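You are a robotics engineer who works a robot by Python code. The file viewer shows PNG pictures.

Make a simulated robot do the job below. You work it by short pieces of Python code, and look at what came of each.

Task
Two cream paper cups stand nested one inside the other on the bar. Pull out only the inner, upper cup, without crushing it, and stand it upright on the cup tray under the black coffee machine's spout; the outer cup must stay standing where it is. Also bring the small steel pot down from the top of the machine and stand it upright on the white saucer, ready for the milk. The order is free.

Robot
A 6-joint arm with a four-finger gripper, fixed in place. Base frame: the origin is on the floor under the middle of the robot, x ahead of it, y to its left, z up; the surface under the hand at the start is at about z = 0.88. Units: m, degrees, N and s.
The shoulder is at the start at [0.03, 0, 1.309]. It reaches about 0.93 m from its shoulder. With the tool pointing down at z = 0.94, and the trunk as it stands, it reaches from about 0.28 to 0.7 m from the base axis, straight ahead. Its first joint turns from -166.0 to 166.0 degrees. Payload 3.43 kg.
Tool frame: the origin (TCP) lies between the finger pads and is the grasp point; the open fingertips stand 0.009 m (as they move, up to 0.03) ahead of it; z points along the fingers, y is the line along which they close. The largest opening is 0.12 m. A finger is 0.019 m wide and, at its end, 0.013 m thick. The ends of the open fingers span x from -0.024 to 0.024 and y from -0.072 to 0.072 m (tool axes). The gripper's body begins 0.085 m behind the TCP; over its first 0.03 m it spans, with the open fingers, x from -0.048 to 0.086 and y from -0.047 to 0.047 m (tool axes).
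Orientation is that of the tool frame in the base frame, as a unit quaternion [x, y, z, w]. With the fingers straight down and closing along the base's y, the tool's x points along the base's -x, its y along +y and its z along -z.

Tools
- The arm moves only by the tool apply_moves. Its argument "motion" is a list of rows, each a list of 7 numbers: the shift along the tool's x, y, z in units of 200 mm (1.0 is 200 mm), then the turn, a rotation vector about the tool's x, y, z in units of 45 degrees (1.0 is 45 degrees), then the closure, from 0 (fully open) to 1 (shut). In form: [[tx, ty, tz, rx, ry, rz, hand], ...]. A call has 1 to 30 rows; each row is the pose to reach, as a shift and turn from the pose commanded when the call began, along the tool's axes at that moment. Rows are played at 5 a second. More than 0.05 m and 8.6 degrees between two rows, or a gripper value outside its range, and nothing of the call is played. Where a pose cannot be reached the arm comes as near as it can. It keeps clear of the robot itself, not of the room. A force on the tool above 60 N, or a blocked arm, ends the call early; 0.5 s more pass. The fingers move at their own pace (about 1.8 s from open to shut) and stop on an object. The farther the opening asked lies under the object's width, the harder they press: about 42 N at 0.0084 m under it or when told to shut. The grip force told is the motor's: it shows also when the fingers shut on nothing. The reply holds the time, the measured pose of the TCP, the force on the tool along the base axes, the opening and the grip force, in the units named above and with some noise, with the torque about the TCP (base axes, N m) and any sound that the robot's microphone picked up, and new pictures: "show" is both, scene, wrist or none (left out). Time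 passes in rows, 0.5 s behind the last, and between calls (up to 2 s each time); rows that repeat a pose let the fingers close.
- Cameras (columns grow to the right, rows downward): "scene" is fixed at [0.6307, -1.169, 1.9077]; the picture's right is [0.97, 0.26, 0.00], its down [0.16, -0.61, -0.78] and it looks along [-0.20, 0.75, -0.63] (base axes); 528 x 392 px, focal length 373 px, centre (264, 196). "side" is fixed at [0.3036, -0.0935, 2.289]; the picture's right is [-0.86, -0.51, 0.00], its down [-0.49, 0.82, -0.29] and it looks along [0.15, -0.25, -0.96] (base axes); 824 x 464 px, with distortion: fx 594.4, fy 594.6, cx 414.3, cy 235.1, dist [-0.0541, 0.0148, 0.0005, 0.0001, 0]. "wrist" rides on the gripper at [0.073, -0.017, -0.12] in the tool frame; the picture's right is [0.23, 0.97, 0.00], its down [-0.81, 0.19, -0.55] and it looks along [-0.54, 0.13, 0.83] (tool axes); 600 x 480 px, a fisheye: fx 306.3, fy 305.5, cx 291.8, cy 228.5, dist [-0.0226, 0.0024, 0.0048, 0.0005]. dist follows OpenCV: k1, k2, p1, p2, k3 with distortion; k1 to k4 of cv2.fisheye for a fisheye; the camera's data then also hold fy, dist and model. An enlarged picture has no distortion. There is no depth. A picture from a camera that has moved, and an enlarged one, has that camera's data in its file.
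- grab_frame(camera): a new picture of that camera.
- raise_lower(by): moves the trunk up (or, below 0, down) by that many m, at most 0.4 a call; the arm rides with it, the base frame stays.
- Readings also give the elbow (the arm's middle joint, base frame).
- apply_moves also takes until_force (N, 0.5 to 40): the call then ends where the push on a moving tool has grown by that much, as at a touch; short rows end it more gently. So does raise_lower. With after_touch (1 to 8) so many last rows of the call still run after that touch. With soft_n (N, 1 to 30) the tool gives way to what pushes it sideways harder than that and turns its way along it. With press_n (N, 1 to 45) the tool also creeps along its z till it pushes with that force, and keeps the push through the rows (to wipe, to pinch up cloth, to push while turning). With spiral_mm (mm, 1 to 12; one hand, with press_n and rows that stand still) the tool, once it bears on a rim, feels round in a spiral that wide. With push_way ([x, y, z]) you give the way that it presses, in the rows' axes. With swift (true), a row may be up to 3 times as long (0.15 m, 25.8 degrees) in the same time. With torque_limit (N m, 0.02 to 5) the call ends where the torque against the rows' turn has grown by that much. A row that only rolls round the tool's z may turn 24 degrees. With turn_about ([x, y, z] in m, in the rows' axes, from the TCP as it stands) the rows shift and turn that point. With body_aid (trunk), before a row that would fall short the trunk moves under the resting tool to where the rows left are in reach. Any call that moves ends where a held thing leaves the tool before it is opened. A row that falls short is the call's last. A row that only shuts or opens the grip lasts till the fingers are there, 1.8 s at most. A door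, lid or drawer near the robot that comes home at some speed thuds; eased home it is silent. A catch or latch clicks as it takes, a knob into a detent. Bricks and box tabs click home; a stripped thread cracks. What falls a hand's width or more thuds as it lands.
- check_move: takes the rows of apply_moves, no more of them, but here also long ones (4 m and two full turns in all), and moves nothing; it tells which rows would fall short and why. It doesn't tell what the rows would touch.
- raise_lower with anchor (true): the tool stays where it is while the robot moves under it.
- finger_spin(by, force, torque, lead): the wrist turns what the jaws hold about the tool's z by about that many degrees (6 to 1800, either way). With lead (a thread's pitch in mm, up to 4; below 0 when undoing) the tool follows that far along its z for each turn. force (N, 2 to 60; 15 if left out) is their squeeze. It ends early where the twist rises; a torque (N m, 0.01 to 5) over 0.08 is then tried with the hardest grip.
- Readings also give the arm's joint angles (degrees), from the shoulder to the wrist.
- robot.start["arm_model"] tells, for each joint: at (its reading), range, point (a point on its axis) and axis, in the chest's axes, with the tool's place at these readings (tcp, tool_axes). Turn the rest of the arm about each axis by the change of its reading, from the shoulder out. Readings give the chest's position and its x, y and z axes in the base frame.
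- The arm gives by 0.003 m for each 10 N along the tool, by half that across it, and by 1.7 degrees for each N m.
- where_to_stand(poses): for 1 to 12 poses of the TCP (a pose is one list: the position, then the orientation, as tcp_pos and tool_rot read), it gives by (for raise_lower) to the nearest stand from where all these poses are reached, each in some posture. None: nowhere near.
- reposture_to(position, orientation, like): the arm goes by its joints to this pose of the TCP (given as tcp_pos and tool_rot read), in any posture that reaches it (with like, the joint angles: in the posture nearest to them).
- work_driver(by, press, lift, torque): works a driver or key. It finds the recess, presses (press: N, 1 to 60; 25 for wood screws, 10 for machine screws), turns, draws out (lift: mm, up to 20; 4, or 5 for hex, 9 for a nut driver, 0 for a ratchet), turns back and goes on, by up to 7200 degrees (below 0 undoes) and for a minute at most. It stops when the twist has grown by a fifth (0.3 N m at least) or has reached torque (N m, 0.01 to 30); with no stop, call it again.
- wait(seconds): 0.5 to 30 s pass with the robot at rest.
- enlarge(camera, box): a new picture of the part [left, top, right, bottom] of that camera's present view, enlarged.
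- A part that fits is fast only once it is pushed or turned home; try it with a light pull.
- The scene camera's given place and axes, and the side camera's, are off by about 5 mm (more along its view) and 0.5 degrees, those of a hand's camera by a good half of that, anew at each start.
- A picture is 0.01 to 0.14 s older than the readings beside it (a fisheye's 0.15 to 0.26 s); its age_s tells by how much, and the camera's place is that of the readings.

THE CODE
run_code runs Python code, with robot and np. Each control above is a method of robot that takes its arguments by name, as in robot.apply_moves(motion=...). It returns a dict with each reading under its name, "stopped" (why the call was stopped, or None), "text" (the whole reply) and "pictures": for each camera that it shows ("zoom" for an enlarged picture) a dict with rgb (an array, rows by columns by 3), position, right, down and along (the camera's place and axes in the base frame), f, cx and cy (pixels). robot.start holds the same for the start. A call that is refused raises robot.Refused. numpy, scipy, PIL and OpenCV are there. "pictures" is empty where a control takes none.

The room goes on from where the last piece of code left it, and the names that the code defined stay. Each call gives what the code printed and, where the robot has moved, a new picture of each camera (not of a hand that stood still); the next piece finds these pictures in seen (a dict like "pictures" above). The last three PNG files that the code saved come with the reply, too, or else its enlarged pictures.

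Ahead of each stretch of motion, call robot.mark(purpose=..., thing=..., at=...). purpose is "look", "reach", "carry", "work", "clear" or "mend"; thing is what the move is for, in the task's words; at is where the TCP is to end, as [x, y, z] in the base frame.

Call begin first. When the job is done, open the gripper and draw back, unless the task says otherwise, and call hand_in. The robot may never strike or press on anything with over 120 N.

Request:
begin()

```text
The code runs in /workdir/runs/start0.
t: 0.0
tcp_pos: [0.0674, -0.4505, 1.5323]
tool_rot: [0.0, 1.0, -0.001, 0.0]
force: [0.7, 0.4, -0.1]
torque: [-0.01, -0.04, 0.01]
width: 0.12
gripper_force: 0.0
joint angles: [85.2, 21.6, 0.0, 46.4, 0.0, 112.0, -85.2]
elbow: [0.0467, -0.1661, 1.6237]
trunk travel left (down, up): [-0.22, 0.22]
chest position: [0.0003, -0.0004, 1.3098]
chest axes: [[1.0, 0.0002, 0.0], [-0.0002, 1.0, 0.0], [0.0, 0.0, 1.0]]
at 0 s; pictures: scene, wrist, side
```

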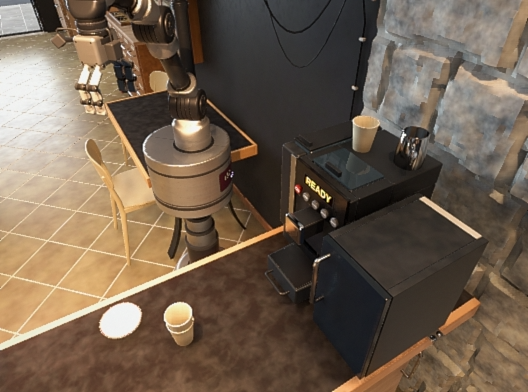

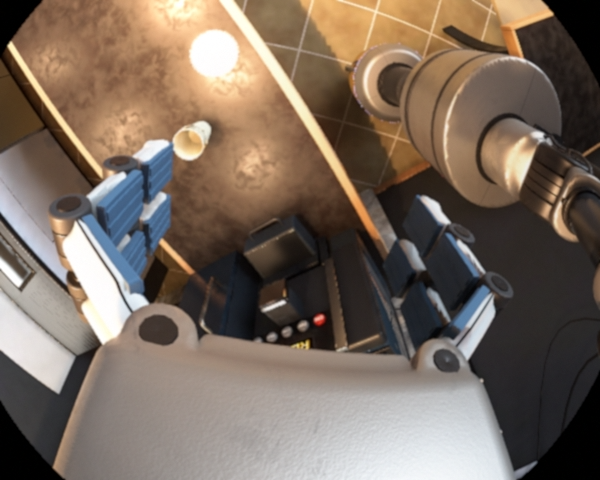

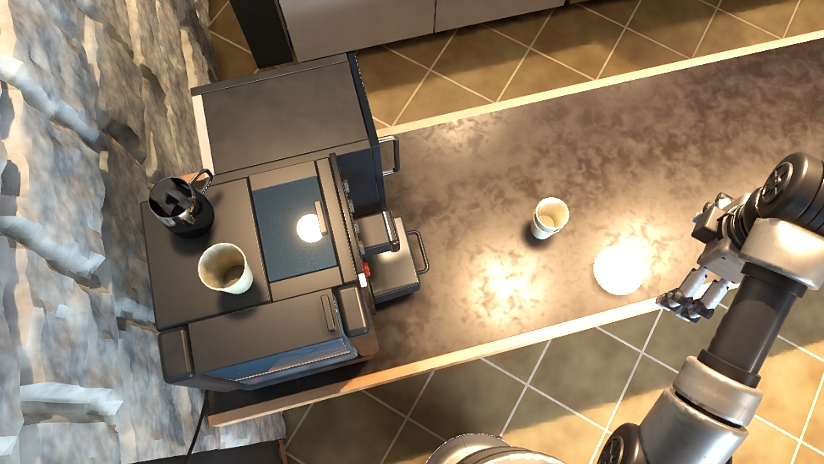

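```python
from PIL import Image
import json
print({k:v for k,v in robot.start.items() if k not in('pictures',)})
for c,p in robot.start['pictures'].items():
    print(c,{k:v for k,v in p.items() if k!='rgb'})
Z={}
def zoom(cam,box,name):
    r=robot.enlarge(camera=cam,box=box)
    p=r['pictures']['zoom']; Z[name]=p
    Image.fromarray(p['rgb']).save(name+'.png')
    print(name,p['rgb'].shape,{k:v for k,v in p.items() if k!='rgb'})
    return p
zoom('scene',[140,285,220,360],'sc_cup')
zoom('side',[510,180,590,255],'sd_cup')
zoom('wrist',[155,100,235,175],'wr_cup')
```

```text
{'stopped': None, 'text': 't: 0.0\ntcp_pos: [0.0674, -0.4505, 1.5323]\ntool_rot: [0.0, 1.0, -0.001, 0.0]\nforce: [0.7, 0.4, -0.1]\ntorque: [-0.01, -0.04, 0.01]\nwidth: 0.12\ngripper_force: 0.0\njoint angles: [85.2, 21.6, 0.0, 46.4, 0.0, 112.0, -85.2]\nelbow: [0.0467, -0.1661, 1.6237]\ntrunk travel left (down, up): [-0.22, 0.22]\nchest position: [0.0003, -0.0004, 1.3098]\nchest axes: [[1.0, 0.0002, 0.0], [-0.0002, 1.0, 0.0], [0.0, 0.0, 1.0]]', 't': 0.0, 'tcp_pos': [0.0674, -0.4505, 1.5323], 'tool_rot': [0.0, 1.0, -0.001, 0.0], 'force': [0.7, 0.4, -0.1], 'torque': [-0.01, -0.04, 0.01], 'width': 0.12, 'gripper_force': 0.0, 'joint angles': [85.2, 21.6, 0.0, 46.4, 0.0, 112.0, -85.2], 'elbow': [0.0467, -0.1661, 1.6237], 'trunk travel left (down, up)': [-0.22, 0.22], 'chest position': [0.0003, -0.0004, 1.3098], 'chest axes': [[1.0, 0.0002, 0.0], [-0.0002, 1.0, 0.0], [0.0, 0.0, 1.0]], 'arm_model': {'at': [85.2, 21.6, 0.0, 46.41, -0.01, 111.99, -85.21], 'range': [[-164.0, 164.0], [-84.0, 118.0], [0.0, 0.0], [2.0, 147.0], [-164.0, 164.0], [-115.0, 115.0], [-172.0, 172.0]], 'point': [[0.03, 0.0, -0.1638], [0.03, 0.0, 0.0], [0.0333, -0.0389, 0.0986], [0.0438, -0.164, 0.3151], [0.0507, -0.2467, 0.3886], [0.0679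, -0.4518, 0.4717], [0.0679, -0.4518, 0.4017]], 'axis': [[0.0, 0.0, -1.0], [0.9965, 0.0837, 0.0], [0.0, 0.0, 0.0], [0.9965, 0.0837, 0.0], [0.0776, -0.924, 0.3744], [0.9965, 0.0836, -0.0001], [-0.0001, 0.0001, -1.0]], 'slides': [False, False, False, False, False, False, False], 'tcp': [0.0679, -0.4518, 0.2237], 'tool_axes': [[-1.0, -0.0002, 0.0001], [-0.0002, 1.0, 0.0001], [-0.0001, 0.0001, -1.0]]}}
scene {'position': array([ 0.6307, -1.169 ,  1.9077]), 'right': array([0.9666, 0.2564, 0.    ]), 'down': array([ 0.1612, -0.6077, -0.7777]), 'along': array([-0.1994,  0.7517, -0.6287]), 'f': 372.6, 'cx': 264.0, 'cy': 196.0, 'age_s': 0.046}
wrist {'position': array([-0.0047, -0.4679,  1.6537]), 'right': array([-2.330e-01,  9.725e-01, -2.000e-04]), 'down': array([0.8101, 0.1942, 0.5533]), 'along': array([ 0.538 ,  0.1287, -0.833 ]), 'f': 306.3, 'cx': 291.8, 'cy': 228.5, 'fy': 305.5, 'dist': array([-0.0226,  0.0024,  0.0048,  0.0005]), 'model': 'fisheye', 'age_s': 0.192}
side {'position': array([ 0.3036, -0.0935,  2.289 ]), 'right': array([-0.8596, -0.5109,  0.    ]), 'down': array([-0.4888,  0.8225, -0.2907]), 'along': array([ 0.1485, -0.2499, -0.9568]), 'f': 594.4, 'cx': 414.3, 'cy': 235.1, 'fy': 594.6, 'dist': array([-0.0541,  0.0148,  0.0005,  0.0001,  0.    ]), 'model': 'radial', 'age_s': 0.048}
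sc_cup (392, 528, 3) {'position': array([ 0.6307, -1.169 ,  1.9077]), 'right': array([0.9666, 0.2564, 0.    ]), 'down': array([ 0.1612, -0.6077, -0.7777]), 'along': array([-0.1994,  0.7517, -0.6287]), 'f': 1947.6, 'cx': 703.0, 'cy': -465.2, 'age_s': 0.046}
sd_cup (460, 824, 3) {'position': array([ 0.3036, -0.0935,  2.289 ]), 'right': array([-0.8596, -0.5109,  0.    ]), 'down': array([-0.4888,  0.8225, -0.2907]), 'along': array([ 0.1485, -0.2499, -0.9568]), 'f': 3626.6, 'cx': -419.1, 'cy': 338.1, 'age_s': 0.048}
wr_cup (600, 600, 3) {'position': array([-0.0047, -0.4679,  1.6537]), 'right': array([-2.330e-01,  9.725e-01, -2.000e-04]), 'down': array([0.8101, 0.1942, 0.5533]), 'along': array([ 0.538 ,  0.1287, -0.833 ]), 'f': 1829.6, 'cx': 947.2, 'cy': 910.0, 'age_s': 0.192}
at 0 s; pictures: sc_cup.png, sd_cup.png, wr_cup.png
```

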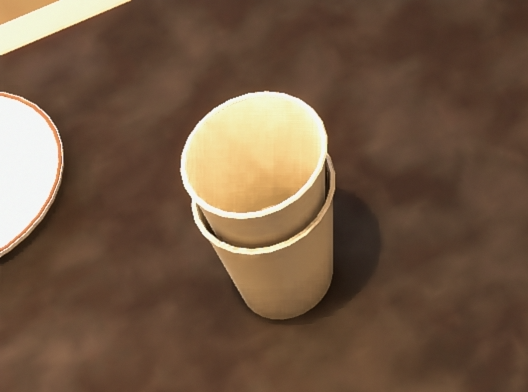

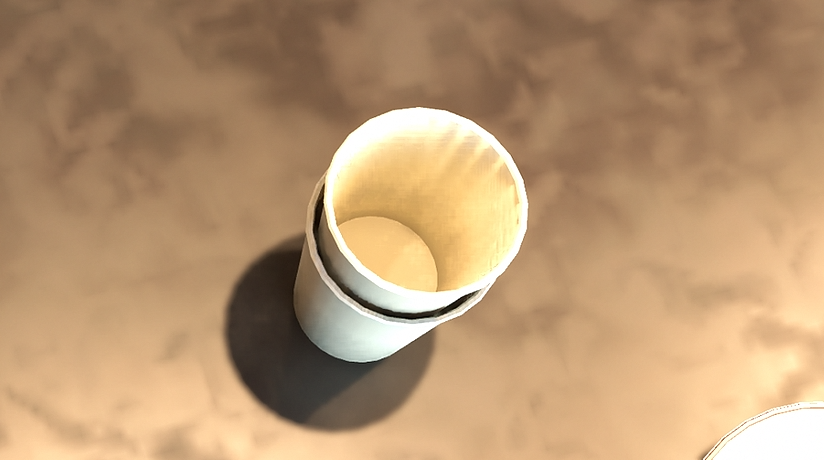

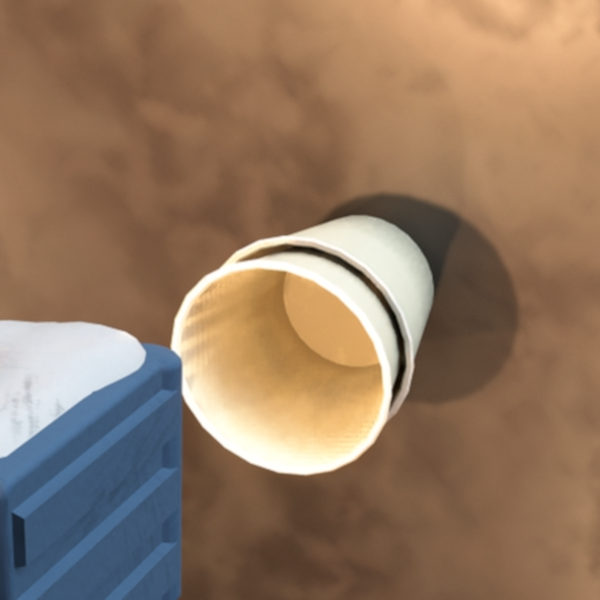

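```python
zoom('scene',[375,110,455,180],'sc_pot')
zoom('side',[135,160,235,245],'sd_pot')
zoom('scene',[250,190,360,320],'sc_tray')
```

```text
sc_pot (392, 528, 3) {'position': array([ 0.6307, -1.169 ,  1.9077]), 'right': array([0.9666, 0.2564, 0.    ]), 'down': array([ 0.1612, -0.6077, -0.7777]), 'along': array([-0.1994,  0.7517, -0.6287]), 'f': 2086.7, 'cx': -581.6, 'cy': 481.6, 'age_s': 0.046}
sd_pot (460, 824, 3) {'position': array([ 0.3036, -0.0935,  2.289 ]), 'right': array([-0.8596, -0.5109,  0.    ]), 'down': array([-0.4888,  0.8225, -0.2907]), 'along': array([ 0.1485, -0.2499, -0.9568]), 'f': 3179.1, 'cx': 1650.2, 'cy': 406.7, 'age_s': 0.048}
sc_tray (392, 528, 3) {'position': array([ 0.6307, -1.169 ,  1.9077]), 'right': array([0.9666, 0.2564, 0.    ]), 'down': array([ 0.1612, -0.6077, -0.7777]), 'along': array([-0.1994,  0.7517, -0.6287]), 'f': 1123.6, 'cx': 140.4, 'cy': 18.1, 'age_s': 0.046}
at 0 s; pictures: sc_pot.png, sd_pot.png, sc_tray.png
```

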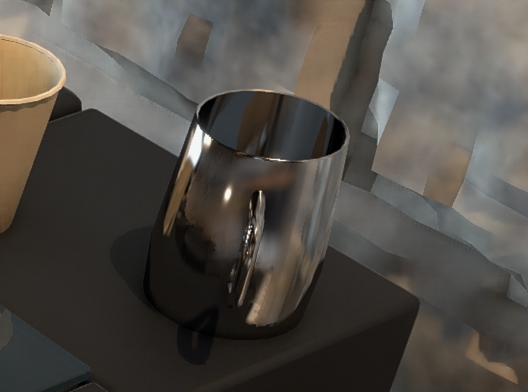

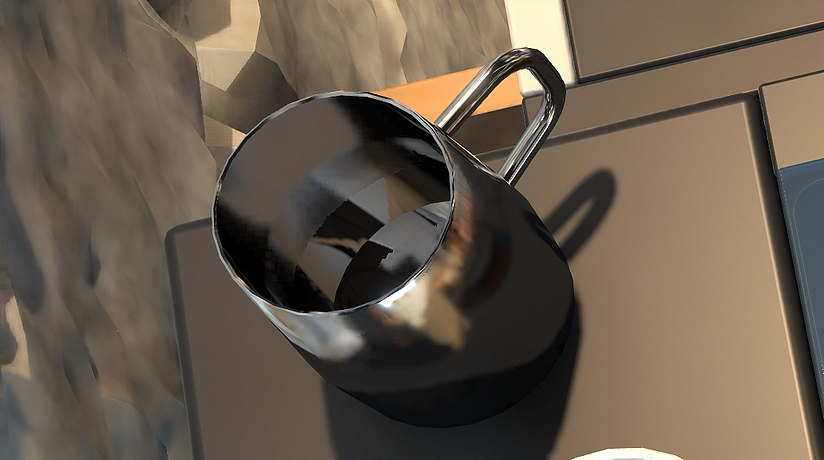

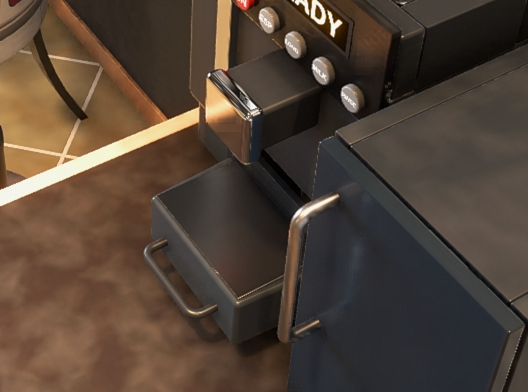

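```python
zoom('side',[330,190,450,315],'sd_tray')
zoom('wrist',[220,200,360,350],'wr_tray')
zoom('scene',[270,100,500,390],'sc_mach')
```

```text
sd_tray (460, 824, 3) {'position': array([ 0.3036, -0.0935,  2.289 ]), 'right': array([-0.8596, -0.5109,  0.    ]), 'down': array([-0.4888,  0.8225, -0.2907]), 'along': array([ 0.1485, -0.2499, -0.9568]), 'f': 2183.4, 'cx': 501.4, 'cy': 165.8, 'age_s': 0.048}
wr_tray (600, 600, 3) {'position': array([-0.0047, -0.4679,  1.6537]), 'right': array([-2.330e-01,  9.725e-01, -2.000e-04]), 'down': array([0.8101, 0.1942, 0.5533]), 'along': array([ 0.538 ,  0.1287, -0.833 ]), 'f': 1140.1, 'cx': 307.2, 'cy': 108.8, 'age_s': 0.192}
sc_mach (392, 528, 3) {'position': array([ 0.6307, -1.169 ,  1.9077]), 'right': array([0.9666, 0.2564, 0.    ]), 'down': array([ 0.1612, -0.6077, -0.7777]), 'along': array([-0.1994,  0.7517, -0.6287]), 'f': 503.7, 'cx': 171.1, 'cy': 129.8, 'age_s': 0.046}
at 0 s; pictures: sd_tray.png, wr_tray.png, sc_mach.png
```

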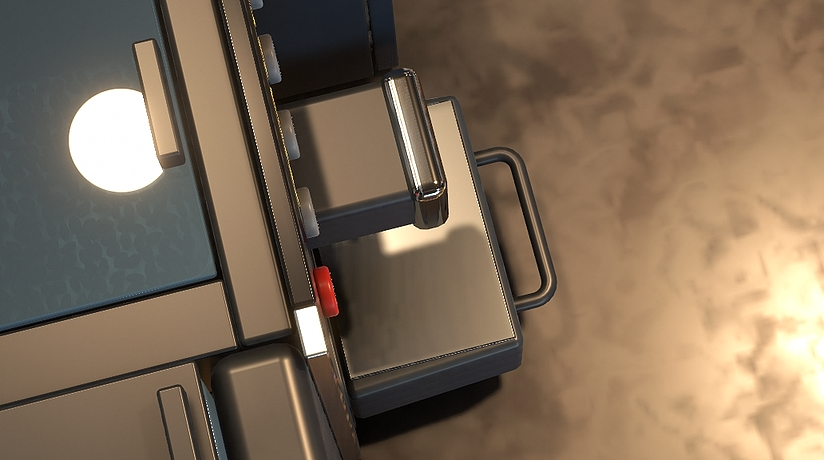

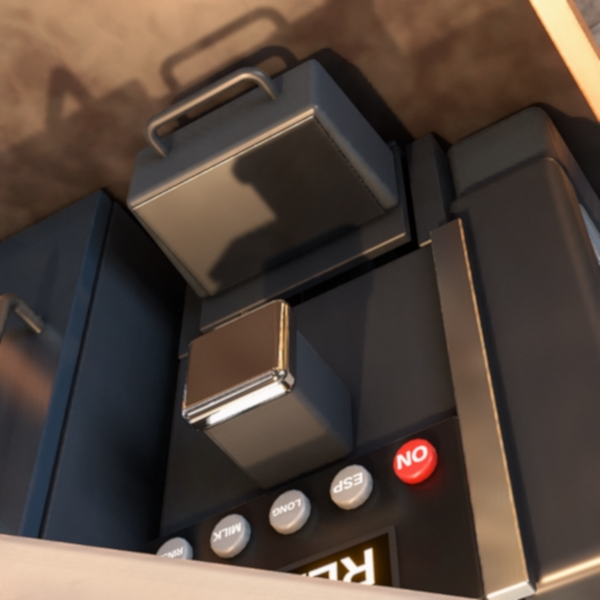

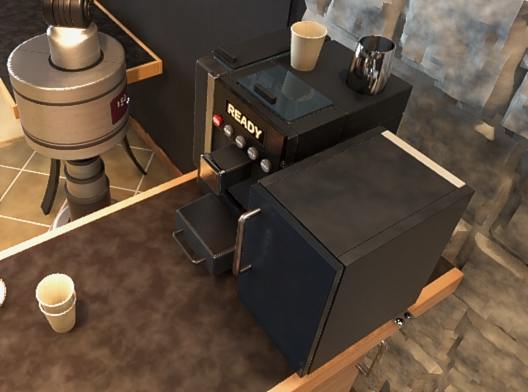

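```python
zoom('scene',[85,290,160,350],'sc_sau')
zoom('side',[580,230,660,305],'sd_sau')
zoom('wrist',[175,15,255,95],'wr_sau')
```

```text
sc_sau (392, 528, 3) {'position': array([ 0.6307, -1.169 ,  1.9077]), 'right': array([0.9666, 0.2564, 0.    ]), 'down': array([ 0.1612, -0.6077, -0.7777]), 'along': array([-0.1994,  0.7517, -0.6287]), 'f': 2434.5, 'cx': 1188.5, 'cy': -614.1, 'age_s': 0.046}
sd_sau (460, 824, 3) {'position': array([ 0.3036, -0.0935,  2.289 ]), 'right': array([-0.8596, -0.5109,  0.    ]), 'down': array([-0.4888,  0.8225, -0.2907]), 'along': array([ 0.1485, -0.2499, -0.9568]), 'f': 3614.4, 'cx': -848.1, 'cy': 31.4, 'age_s': 0.048}
wr_sau (600, 600, 3) {'position': array([-0.0047, -0.4679,  1.6537]), 'right': array([-2.330e-01,  9.725e-01, -2.000e-04]), 'down': array([0.8101, 0.1942, 0.5533]), 'along': array([ 0.538 ,  0.1287, -0.833 ]), 'f': 1355.2, 'cx': 725.8, 'cy': 1239.2, 'age_s': 0.192}
at 0 s; pictures: sc_sau.png, sd_sau.png, wr_sau.png
```

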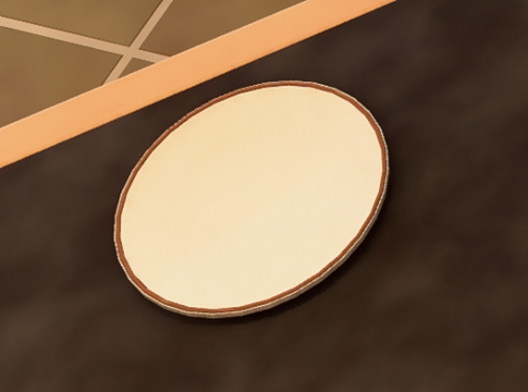

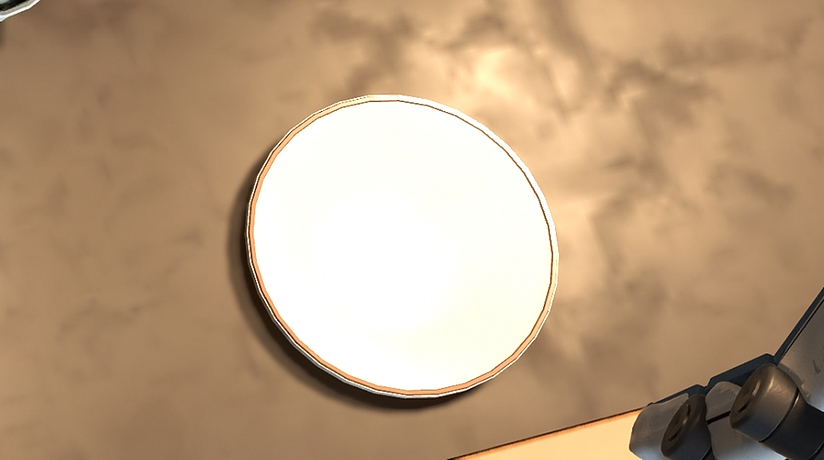

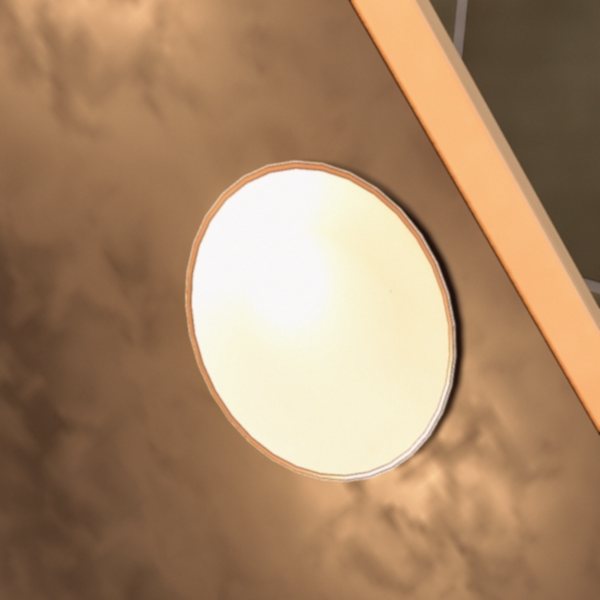

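```python
from scipy.optimize import least_squares
from scipy.spatial.transform import Rotation as Rot
import cv2
np.set_printoptions(precision=4,suppress=True,linewidth=150)
def ray(p,u,v):
    d=p['along']+p['right']*(u-p['cx'])/p['f']+p['down']*(v-p['cy'])/p['f']
    return np.array(p['position']),d/np.linalg.norm(d)
def tri(obs):
    A=np.zeros((3,3));b=np.zeros(3);rs=[]
    for n,u,v in obs:
        o,d=ray(Z[n],u,v);M=np.eye(3)-np.outer(d,d);A+=M;b+=M@o;rs.append((o,M))
    x=np.linalg.solve(A,b)
    return x,[round(np.linalg.norm(M@(x-o))*1000,1) for o,M in rs]
def onz(n,u,v,z):
    o,d=ray(Z[n],u,v);return o+d*(z-o[2])/d[2]
def proj(p,X):
    X=np.atleast_2d(X)-p['position'];z=X@p['along']
    return np.c_[p['cx']+p['f']*(X@p['right'])/z,p['cy']+p['f']*(X@p['down'])/z]
P={
'cup top':[('sc_cup',254,155),('sd_cup',426,202),('wr_cup',283,367)],
'saucer':[('sc_sau',251,197),('sd_sau',402,246),('wr_sau',320,320)],
'pot top':[('sc_pot',272,125),('sd_pot',333,203)],
'trayFL':[('sc_tray',156,197),('sd_tray',515,337),('wr_tray',314,110)],
'trayFR':[('sc_tray',238,299),('sd_tray',452,99),('wr_tray',132,207)],
'ON':[('sd_tray',331,290),('wr_tray',415,462)],
'ESP':[('sc_tray',267,20),('sd_tray',312,211),('wr_tray',351,488)],
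'LONG':[('sc_tray',293,45),('sd_tray',294,133),('wr_tray',289,513)],
'MILK':[('sc_tray',320,71),('sd_tray',276,58),('wr_tray',229,537)],
}
for k,o in P.items(): print(k,*tri(o))
```

```text
cup top [ 0.2501 -0.6488  0.9931] [np.float64(6.0), np.float64(10.2), np.float64(6.1)]
saucer [ 0.0368 -0.6488  0.8793] [np.float64(5.2), np.float64(11.9), np.float64(8.5)]
pot top [ 0.8075 -0.1799  1.3992] [np.float64(3.9), np.float64(3.9)]
trayFL [ 0.4376 -0.352   0.9717] [np.float64(6.2), np.float64(8.5), np.float64(5.6)]
trayFR [ 0.5514 -0.465   0.9753] [np.float64(5.8), np.float64(8.5), np.float64(6.3)]
ON [ 0.5135 -0.2766  1.2056] [np.float64(1.6), np.float64(1.6)]
ESP [ 0.5368 -0.3081  1.2129] [np.float64(5.7), np.float64(6.2), np.float64(3.2)]
LONG [ 0.5672 -0.339   1.2131] [np.float64(5.7), np.float64(6.1), np.float64(3.3)]
MILK [ 0.5974 -0.3695  1.2134] [np.float64(5.8), np.float64(6.5), np.float64(3.9)]
at 0 s; pictures: none, as the robot has not moved
```

```python
zoom('scene',[40,10,150,125],'sc_grip')
zoom('side',[640,180,800,330],'sd_grip')
zoom('wrist',[30,120,200,350],'wr_gripL')
```

```text
sc_grip (392, 528, 3) {'position': array([ 0.6307, -1.169 ,  1.9077]), 'right': array([0.9666, 0.2564, 0.    ]), 'down': array([ 0.1612, -0.6077, -0.7777]), 'along': array([-0.1994,  0.7517, -0.6287]), 'f': 1270.2, 'cx': 840.1, 'cy': 634.0, 'age_s': 0.046}
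sd_grip (460, 824, 3) {'position': array([ 0.3036, -0.0935,  2.289 ]), 'right': array([-0.8596, -0.5109,  0.    ]), 'down': array([-0.4888,  0.8225, -0.2907]), 'along': array([ 0.1485, -0.2499, -0.9568]), 'f': 1783.2, 'cx': -490.1, 'cy': 169.3, 'age_s': 0.048}
wr_gripL (600, 600, 3) {'position': array([-0.0047, -0.4679,  1.6537]), 'right': array([-0.233 ,  0.9725, -0.0002]), 'down': array([0.8101, 0.1942, 0.5533]), 'along': array([ 0.538 ,  0.1287, -0.833 ]), 'f': 534.4, 'cx': 726.1, 'cy': 280.1, 'age_s': 0.192}
at 0 s; pictures: sc_grip.png, sd_grip.png, wr_gripL.png
```

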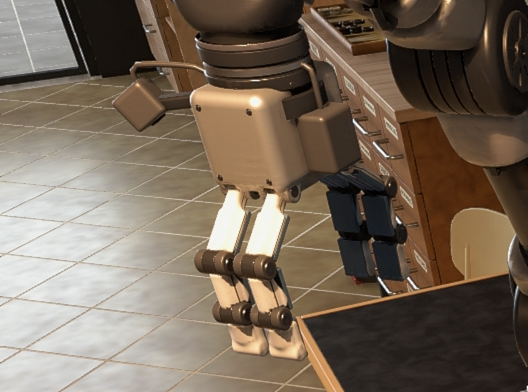

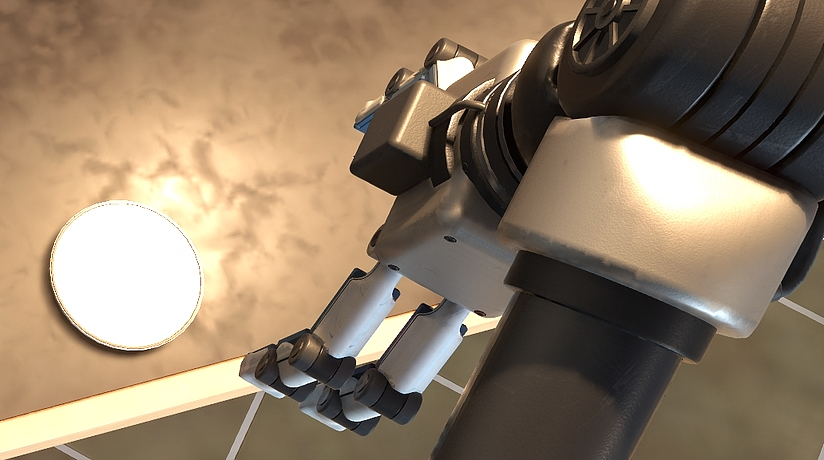

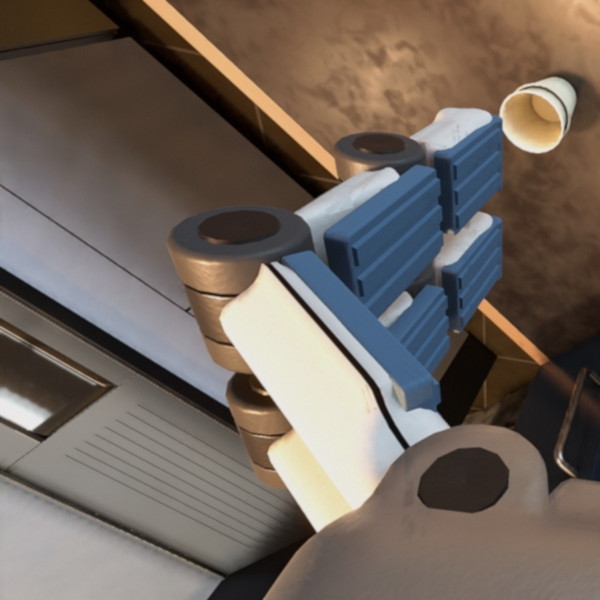

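```python
zoom('scene',[275,105,400,205],'sc_top')
zoom('side',[135,140,400,400],'sd_top')
zoom('side',[185,230,270,305],'sd_cup2')
```

```text
sc_top (392, 528, 3) {'position': array([ 0.6307, -1.169 ,  1.9077]), 'right': array([0.9666, 0.2564, 0.    ]), 'down': array([ 0.1612, -0.6077, -0.7777]), 'along': array([-0.1994,  0.7517, -0.6287]), 'f': 1460.7, 'cx': -24.1, 'cy': 356.7, 'age_s': 0.046}
sd_top (460, 824, 3) {'position': array([ 0.3036, -0.0935,  2.289 ]), 'right': array([-0.8596, -0.5109,  0.    ]), 'down': array([-0.4888,  0.8225, -0.2907]), 'along': array([ 0.1485, -0.2499, -0.9568]), 'f': 1036.9, 'cx': 671.7, 'cy': 168.1, 'age_s': 0.048}
sd_cup2 (460, 824, 3) {'position': array([ 0.3036, -0.0935,  2.289 ]), 'right': array([-0.8596, -0.5109,  0.    ]), 'down': array([-0.4888,  0.8225, -0.2907]), 'along': array([ 0.1485, -0.2499, -0.9568]), 'f': 3614.4, 'cx': 1555.0, 'cy': 31.4, 'age_s': 0.048}
at 0 s; pictures: sc_top.png, sd_top.png, sd_cup2.png
```

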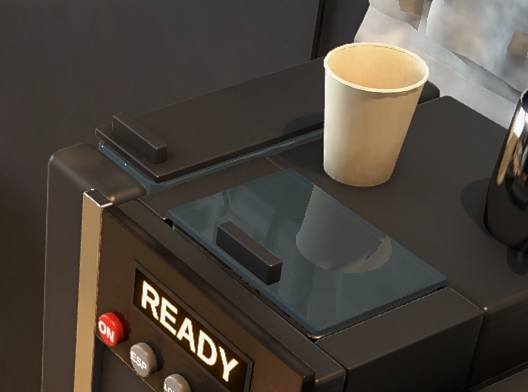

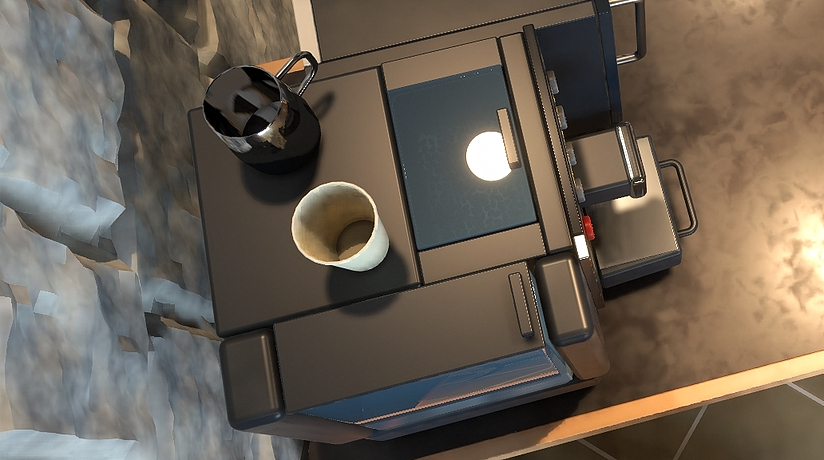

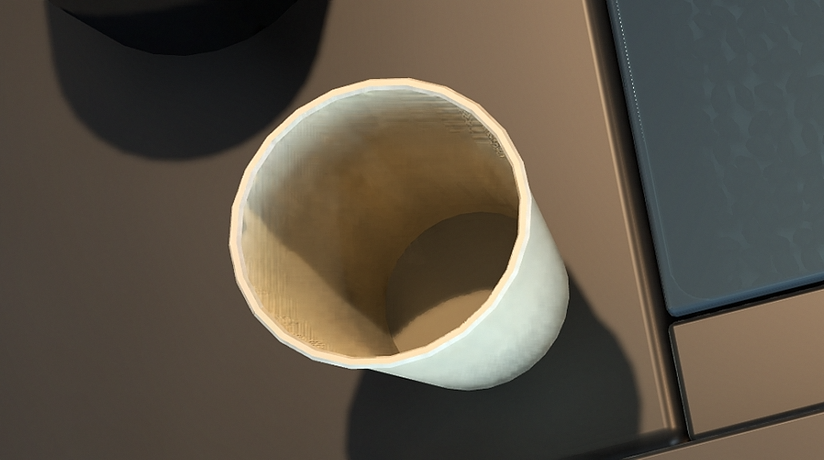

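```python
zoom('scene',[270,185,345,250],'sc_sp')
zoom('side',[345,200,425,275],'sd_sp')
zoom('wrist',[245,265,325,345],'wr_sp')
```

```text
sc_sp (392, 528, 3) {'position': array([ 0.6307, -1.169 ,  1.9077]), 'right': array([0.9666, 0.2564, 0.    ]), 'down': array([ 0.1612, -0.6077, -0.7777]), 'along': array([-0.1994,  0.7517, -0.6287]), 'f': 2247.2, 'cx': 1.7, 'cy': 66.3, 'age_s': 0.046}
sd_sp (460, 824, 3) {'position': array([ 0.3036, -0.0935,  2.289 ]), 'right': array([-0.8596, -0.5109,  0.    ]), 'down': array([-0.4888,  0.8225, -0.2907]), 'along': array([ 0.1485, -0.2499, -0.9568]), 'f': 3643.1, 'cx': 591.6, 'cy': 215.3, 'age_s': 0.048}
wr_sp (600, 600, 3) {'position': array([-0.0047, -0.4679,  1.6537]), 'right': array([-0.233 ,  0.9725, -0.0002]), 'down': array([0.8101, 0.1942, 0.5533]), 'along': array([ 0.538 ,  0.1287, -0.833 ]), 'f': 2098.4, 'cx': 350.0, 'cy': -252.4, 'age_s': 0.192}
at 0 s; pictures: sc_sp.png, sd_sp.png, wr_sp.png
```

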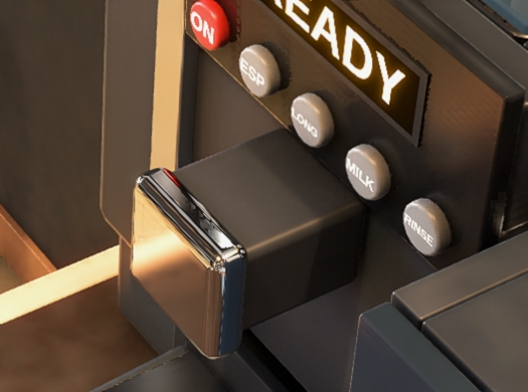

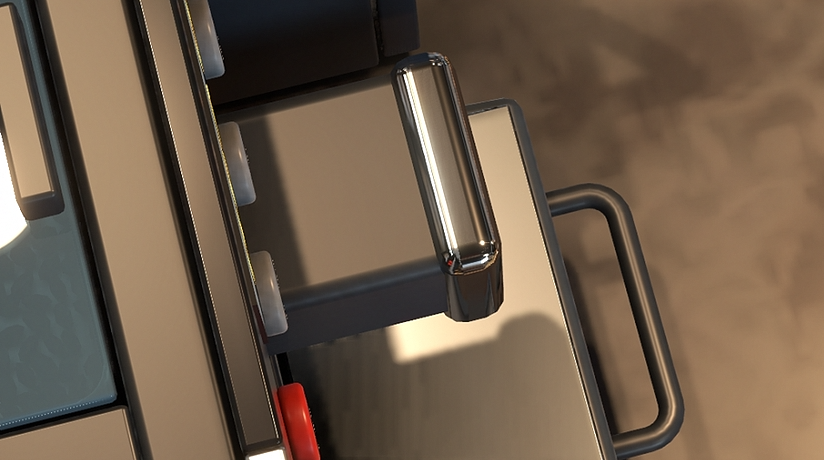

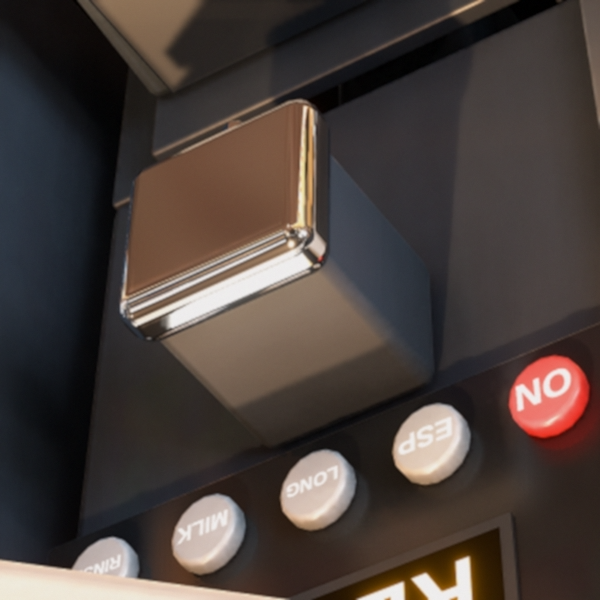

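```python
tcp0=np.array([0.0674,-0.4505,1.5323]);R0=Rot.from_quat([0,1,-0.001,0]).as_matrix()
for n in ['sc_grip','sd_grip','wr_gripL']:
    print(n)
    for sx in(1,-1):
        for y in(-0.072,-0.06,0.06,0.072):
            print(sx,y,proj(Z[n],tcp0+R0@np.array([0.024*sx,y,0.009])))
# floor tile crossings
zoom('scene',[0,150,200,350],'sc_floor')
zoom('side',[400,300,824,464],'sd_floor')
zoom('wrist',[250,0,500,200],'wr_floor')
```

```text
sc_grip
1 -0.072 [[235.6761 350.2234]]
1 -0.06 [[246.6514 342.4043]]
1 0.06 [[344.8488 272.4457]]
1 0.072 [[353.6445 266.1794]]
-1 -0.072 [[299.3206 358.7402]]
-1 -0.06 [[309.739  350.7413]]
-1 0.06 [[402.8422 279.26  ]]
-1 0.072 [[411.1718 272.8649]]
sd_grip
1 -0.072 [[495.7186 162.3228]]
1 -0.06 [[485.696  184.3655]]
1 0.06 [[381.2005 414.1836]]
1 0.072 [[370.3041 438.1484]]
-1 -0.072 [[395.9849 110.6163]]
-1 -0.06 [[385.6825 132.2727]]
-1 0.06 [[278.3094 357.9792]]
-1 0.072 [[267.1171 381.5063]]
wr_gripL
1 -0.072 [[456.2931  96.675 ]]
1 -0.06 [[507.9431 108.5061]]
1 0.06 [[962.9597 212.7332]]
1 0.072 [[1003.1029  221.9284]]
-1 -0.072 [[462.7612 263.2602]]
-1 -0.06 [[505.7262 271.4327]]
-1 0.06 [[891.9824 344.9035]]
-1 0.072 [[926.7425 351.5153]]
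sc_floor (392, 528, 3) {'position': array([ 0.6307, -1.169 ,  1.9077]), 'right': array([0.9666, 0.2564, 0.    ]), 'down': array([ 0.1612, -0.6077, -0.7777]), 'along': array([-0.1994,  0.7517, -0.6287]), 'f': 730.3, 'cx': 517.4, 'cy': 90.2, 'age_s': 0.046}
sd_floor (460, 824, 3) {'position': array([ 0.3036, -0.0935,  2.289 ]), 'right': array([-0.8596, -0.5109,  0.    ]), 'down': array([-0.4888,  0.8225, -0.2907]), 'along': array([ 0.1485, -0.2499, -0.9568]), 'f': 1122.8, 'cx': 27.1, 'cy': -2.0, 'age_s': 0.048}
wr_floor (600, 600, 3) {'position': array([-0.0047, -0.4679,  1.6537]), 'right': array([-0.233 ,  0.9725, -0.0002]), 'down': array([0.8101, 0.1942, 0.5533]), 'along': array([ 0.538 ,  0.1287, -0.833 ]), 'f': 467.4, 'cx': 81.1, 'cy': 607.2, 'age_s': 0.192}
at 0 s; pictures: sc_floor.png, sd_floor.png, wr_floor.png
```

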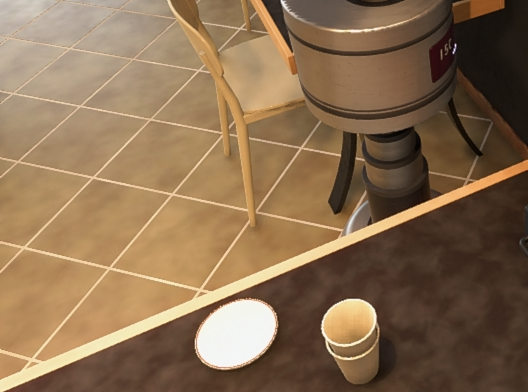

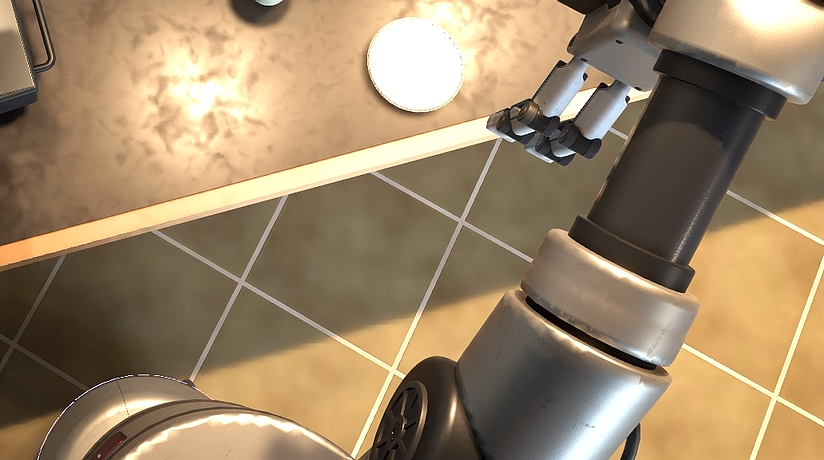

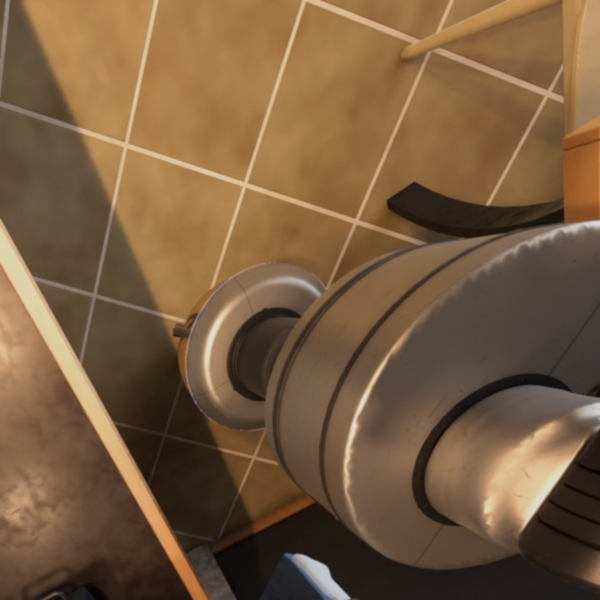

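```python
FL={'sc_floor':[(249,223),(174,193),(93,177),(109,267),(23,247),(302,148),(224,133),(151,119),(199,291),(20,161),(465,180)],
'sd_floor':[(242,282),(462,221),(393,371),(13,343),(775,397)],
'wr_floor':[(126,145),(245,184),(356,221),(95,295),(164,435),(253,458),(431,51),(549,94)]}
for n,l in FL.items():
    for u,v in l: print(n,u,v,onz(n,u,v,0))
```

```text
sc_floor 249 223 [-0.6706  0.1859  0.    ]
sc_floor 174 193 [-1.0006  0.241   0.    ]
sc_floor 93 177 [-1.3321  0.2343 -0.    ]
sc_floor 109 267 [-1.006  -0.0921  0.    ]
sc_floor 23 247 [-1.3333 -0.0957 -0.    ]
sc_floor 302 148 [-0.6731  0.5666  0.    ]
sc_floor 224 133 [-1.0054  0.5655 -0.    ]
sc_floor 151 119 [-1.3309  0.5643  0.    ]
sc_floor 199 291 [-0.6746 -0.0984  0.    ]
sc_floor 20 161 [-1.651   0.2349  0.    ]
sc_floor 465 180 [-0.0249  0.5655  0.    ]
sd_floor 242 282 [-0.0067 -0.4037  0.    ]
sd_floor 462 221 [-0.3316 -0.7352  0.    ]
sd_floor 393 371 [-0.3353 -0.4046  0.    ]
sd_floor 13 343 [ 0.3235 -0.0733  0.    ]
sd_floor 775 397 [-0.9871 -0.7368  0.    ]
wr_floor 126 145 [-0.3467 -0.4319  0.    ]
wr_floor 245 184 [-0.3483 -0.1036  0.    ]
wr_floor 356 221 [-0.3487  0.2245  0.    ]
wr_floor 95 295 [-0.0185 -0.4295  0.    ]
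wr_floor 164 435 [ 0.3114 -0.1017  0.    ]
wr_floor 253 458 [0.3126 0.2271 0.    ]
wr_floor 431 51 [-0.6704  0.2257  0.    ]
wr_floor 549 94 [-0.6759  0.5525  0.    ]
at 0 s; pictures: none, as the robot has not moved
```

```python
import copy
Z0=copy.deepcopy(Z)
CAM={'sc':0,'sd':1,'wr':2}
corr=np.zeros((3,6))
def fixp(p,ci,c=None,Rt=None):
    c=corr[ci] if c is None else c
    # correction in the camera's own axes
    M=np.c_[p['right'],p['down'],p['along']]
    U,_,Vt=np.linalg.svd(M);M=U@Vt
    q=dict(p);q['position']=np.array(p['position'])+M@c[:3]
    M2=M@Rot.from_rotvec(c[3:]).as_matrix()
    q['right'],q['down'],q['along']=M2.T
    return q
P.update({
'ON':[('sc_sp',202,26),('sd_sp',311,428),('wr_sp',544,389)],
'ESP':[('sc_sp',253,73),('sd_sp',280,289),('wr_sp',426,437)],
'LONG':[('sc_sp',306,123),('sd_sp',248,160),('wr_sp',313,483)],
'MILK':[('sc_sp',361,175),('sd_sp',216,33),('wr_sp',205,527)],
'cup2':[('sc_top',376,67),('sd_cup2',380,223)],
'lid1':[('sc_top',167,213),('sd_top',537,221)],
'lid2':[('sc_top',290,168),('sd_top',418,249)],
'lid3':[('sc_top',446,279),('sd_top',388,91)],
'lid4':[('sc_top',317,331),('sd_top',500,65)],
'strip':[('sc_top',96,197),('sd_tray',312,330),('wr_tray',508,594)],
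})
names=list(P);X0=np.array([tri(P[k])[0] for k in names])
def ang(p,X,u,v): return (proj(p,X)[0]-[u,v])/p['f']
def res(x):
    c=x[:18].reshape(3,6);g=x[18:22];X=x[22:].reshape(-1,3);r=[]
    F={n:fixp(Z0[n],CAM[n[:2]],c[CAM[n[:2]]]) for n in Z0}
    for i,s in enumerate([1,1,.55]):
        r+=list(c[i,:3]/(np.array([.004,.004,.007])*s))+list(c[i,3:]/(np.radians(.4)*s))
    for k,Xk in zip(names,X):
        for n,u,v in P[k]: r+=list(ang(F[n],Xk,u,v)/0.0009)
    for n,l in FL.items():
        for u,v in l:
            o,d=ray(Z0[n],u,v);q=o-d*o[2]/d[2]
            ij=np.round((q[:2]-[-0.015,-0.095])/0.33)
            cs,sn=np.cos(g[3]),np.sin(g[3])
            W=np.r_[g[:2]+g[2]*np.array([[cs,-sn],[sn,cs]])@ij,0]
            r+=list((proj(F[n],W)[0]-[u,v])/1.0)
    d=dict(zip(names,X))
    for a,b in [('ON','ESP'),('ESP','LONG'),('LONG','MILK'),('trayFL','trayFR'),('lid1','lid2'),('lid2','lid3'),('lid3','lid4')]: r.append((d[a][2]-d[b][2])/0.0005)
    for n,sx,y,u,v in [('sc_grip',1,-.072,233,350),('sc_grip',-1,-.072,302,359),('sd_grip',-1,.072,241,377),('sd_grip',1,.072,343,432),('wr_gripL',1,-.06,502,117)]:
        r+=list(ang(F[n],tcp0+R0@np.array([0.024*sx,y,0.009]),u,v)/(0.003 if n[:2]!='wr' else 0.015))
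    return np.array(r)
x0=np.r_[np.zeros(18),-0.015,-0.095,0.33,0,X0.ravel()]
s=least_squares(res,x0)
print(s.cost,len(s.fun),np.abs(s.fun).max())
corr=s.x[:18].reshape(3,6);print(corr[:,:3],np.degrees(corr[:,3:]),s.x[18:22])
cov=np.linalg.inv(s.jac.T@s.jac);sd=np.sqrt(np.diag(cov))[22:].reshape(-1,3)
for n in Z0: Z[n]=fixp(Z0[n],CAM[n[:2]])
for k,Xk,e in zip(names,s.x[22:].reshape(-1,3),sd): print(k,Xk,e,tri(P[k])[1])
```

```text
110.62284019493747 161 10.097505462734318
[[-0.0007  0.0012  0.0035]
 [ 0.004   0.0047  0.0017]
 [ 0.0003  0.0005  0.0016]] [[ 0.1016 -0.1088  0.0684]
 [ 0.285   0.5798  0.1079]
 [ 0.1949  0.2381  0.2173]] [-0.0249 -0.0938  0.329  -0.001 ]
cup top [ 0.2431 -0.6491  0.9985] [0.0018 0.0017 0.0021] [np.float64(0.4), np.float64(0.3), np.float64(0.6)]
saucer [ 0.0301 -0.6497  0.8861] [0.0018 0.0018 0.0024] [np.float64(0.8), np.float64(0.7), np.float64(1.4)]
pot top [ 0.7987 -0.1881  1.3998] [0.003  0.0025 0.0023] [np.float64(0.5), np.float64(0.5)]
trayFL [ 0.4284 -0.3558  0.9796] [0.0021 0.002  0.0021] [np.float64(0.6), np.float64(1.1), np.float64(1.2)]
trayFR [ 0.5423 -0.4679  0.9798] [0.0023 0.0021 0.0021] [np.float64(0.5), np.float64(0.3), np.float64(0.2)]
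ON [ 0.4969 -0.2826  1.2144] [0.0021 0.0019 0.0018] [np.float64(0.4), np.float64(0.7), np.float64(0.8)]
ESP [ 0.5277 -0.3133  1.2144] [0.0022 0.0019 0.0018] [np.float64(0.2), np.float64(0.3), np.float64(0.4)]
LONG [ 0.5583 -0.3435  1.2143] [0.0022 0.0019 0.0018] [np.float64(0.3), np.float64(0.4), np.float64(0.6)]
MILK [ 0.5887 -0.3734  1.2142] [0.0023 0.0019 0.0018] [np.float64(0.4), np.float64(0.7), np.float64(0.9)]
cup2 [ 0.6638 -0.1389  1.3882] [0.0026 0.0023 0.0022] [np.float64(0.1), np.float64(0.1)]
lid1 [ 0.5301 -0.2454  1.3051] [0.0022 0.002  0.0019] [np.float64(0.2), np.float64(0.2)]
lid2 [ 0.6133 -0.1626  1.3054] [0.0025 0.0023 0.0019] [np.float64(0.2), np.float64(0.2)]
lid3 [ 0.7324 -0.2822  1.3054] [0.0027 0.0023 0.0019] [np.float64(0.3), np.float64(0.3)]
lid4 [ 0.6505 -0.3639  1.3053] [0.0024 0.0021 0.0019] [np.float64(0.2), np.float64(0.2)]
strip [ 0.4776 -0.2463  1.3089] [0.002  0.0018 0.0018] [np.float64(1.0), np.float64(1.2), np.float64(0.9)]
at 0 s; pictures: none, as the robot has not moved
```

```python
s=least_squares(res,s.x,loss='cauchy',f_scale=1.5)
print(s.cost,np.where(np.abs(s.fun)>2.5),s.fun[np.abs(s.fun)>2.5], s.fun[-10:])
corr=s.x[:18].reshape(3,6);print(corr[:,:3],np.degrees(corr[:,3:]),s.x[18:22])
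for n in Z0: Z[n]=fixp(Z0[n],CAM[n[:2]])
PT=dict(zip(names,s.x[22:].reshape(-1,3)))
for k in names: print(k,PT[k],[float(a) for a in tri(P[k])[1]])
from scipy.ndimage import map_coordinates,gaussian_filter
def circ(c,r,n=72):
    t=np.linspace(0,2*np.pi,n,endpoint=False);return np.c_[c[0]+r*np.cos(t),c[1]+r*np.sin(t),np.full(n,c[2])]
def overlay(n,curves,fn,sc=2,pts=()):
    im=cv2.resize(np.ascontiguousarray(Z[n]['rgb']),None,fx=sc,fy=sc,interpolation=cv2.INTER_CUBIC)
    for C in curves:
        for q in proj(Z[n],C): cv2.circle(im,tuple(int(round(a)) for a in (q*sc)),1,(255,0,0),-1)
    for X in pts:
        q=proj(Z[n],X)[0];cv2.circle(im,tuple(int(round(a)) for a in (q*sc)),4,(0,255,0),1)
    Image.fromarray(im).save(fn)
ct=PT['cup top']
for n,l in {'sc_cup':[(181,165),(327,143),(265,91),(242,219)],'sd_cup':[(324,200),(528,205),(420,107),(430,298)],'wr_cup':[(171,345),(394,385),(305,474),(262,260)]}.items():
    print(n,[round(float(np.linalg.norm(onz(n,u,v,ct[2])-ct)),4) for u,v in l])
cur=[circ(ct,0.0375),circ(ct-[0,0,0.028],0.038),circ([ct[0],ct[1],0.88],0.028)]
for n in ['sc_cup','sd_cup','wr_cup']: overlay(n,cur,'o_'+n+'.png')
```

```text
32.754762911005976 (array([ 96,  97, 141]),) [  6.4795 -11.2326  -3.5768] [ 0.7172  0.3143 -0.6673  0.1233 -0.2306  0.0874 -0.1298  0.2765 -0.0066 -0.6928]
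[[ 0.0004  0.0009  0.003 ]
 [ 0.003   0.0034  0.0007]
 [-0.     -0.0004  0.0012]] [[ 0.0442 -0.1327  0.1839]
 [ 0.2021  0.6021  0.1441]
 [ 0.1861  0.2956  0.3487]] [-0.0256 -0.0904  0.3298 -0.0008]
cup top [ 0.2424 -0.6489  0.9968] [0.3, 0.4, 0.5]
saucer [ 0.0287 -0.6492  0.8847] [0.6, 0.9, 1.3]
pot top [ 0.8003 -0.188   1.3984] [0.3, 0.3]
trayFL [ 0.429  -0.3552  0.978 ] [0.6, 1.2, 1.1]
trayFR [ 0.5425 -0.4678  0.9782] [0.4, 0.2, 0.3]
ON [ 0.4977 -0.2824  1.2132] [0.4, 0.8, 0.8]
ESP [ 0.5285 -0.3132  1.2132] [0.1, 0.2, 0.3]
LONG [ 0.559  -0.3435  1.2131] [0.3, 0.3, 0.4]
MILK [ 0.5894 -0.3736  1.213 ] [0.3, 0.5, 0.7]
cup2 [ 0.6652 -0.1386  1.3868] [0.0, 0.0]
lid1 [ 0.531  -0.2449  1.3039] [0.2, 0.2]
lid2 [ 0.6145 -0.1624  1.3041] [0.1, 0.1]
lid3 [ 0.7336 -0.2821  1.3041] [0.2, 0.2]
lid4 [ 0.6514 -0.3639  1.3041] [0.2, 0.2]
strip [ 0.4782 -0.2462  1.3081] [1.0, 1.1, 0.9]
sc_cup [0.0386, 0.0381, 0.04, 0.038]
sd_cup [0.0384, 0.0387, 0.039, 0.0373]
wr_cup [0.0387, 0.0394, 0.0398, 0.0371]
at 0 s; pictures: o_sc_cup.png, o_sd_cup.png, o_wr_cup.png
```

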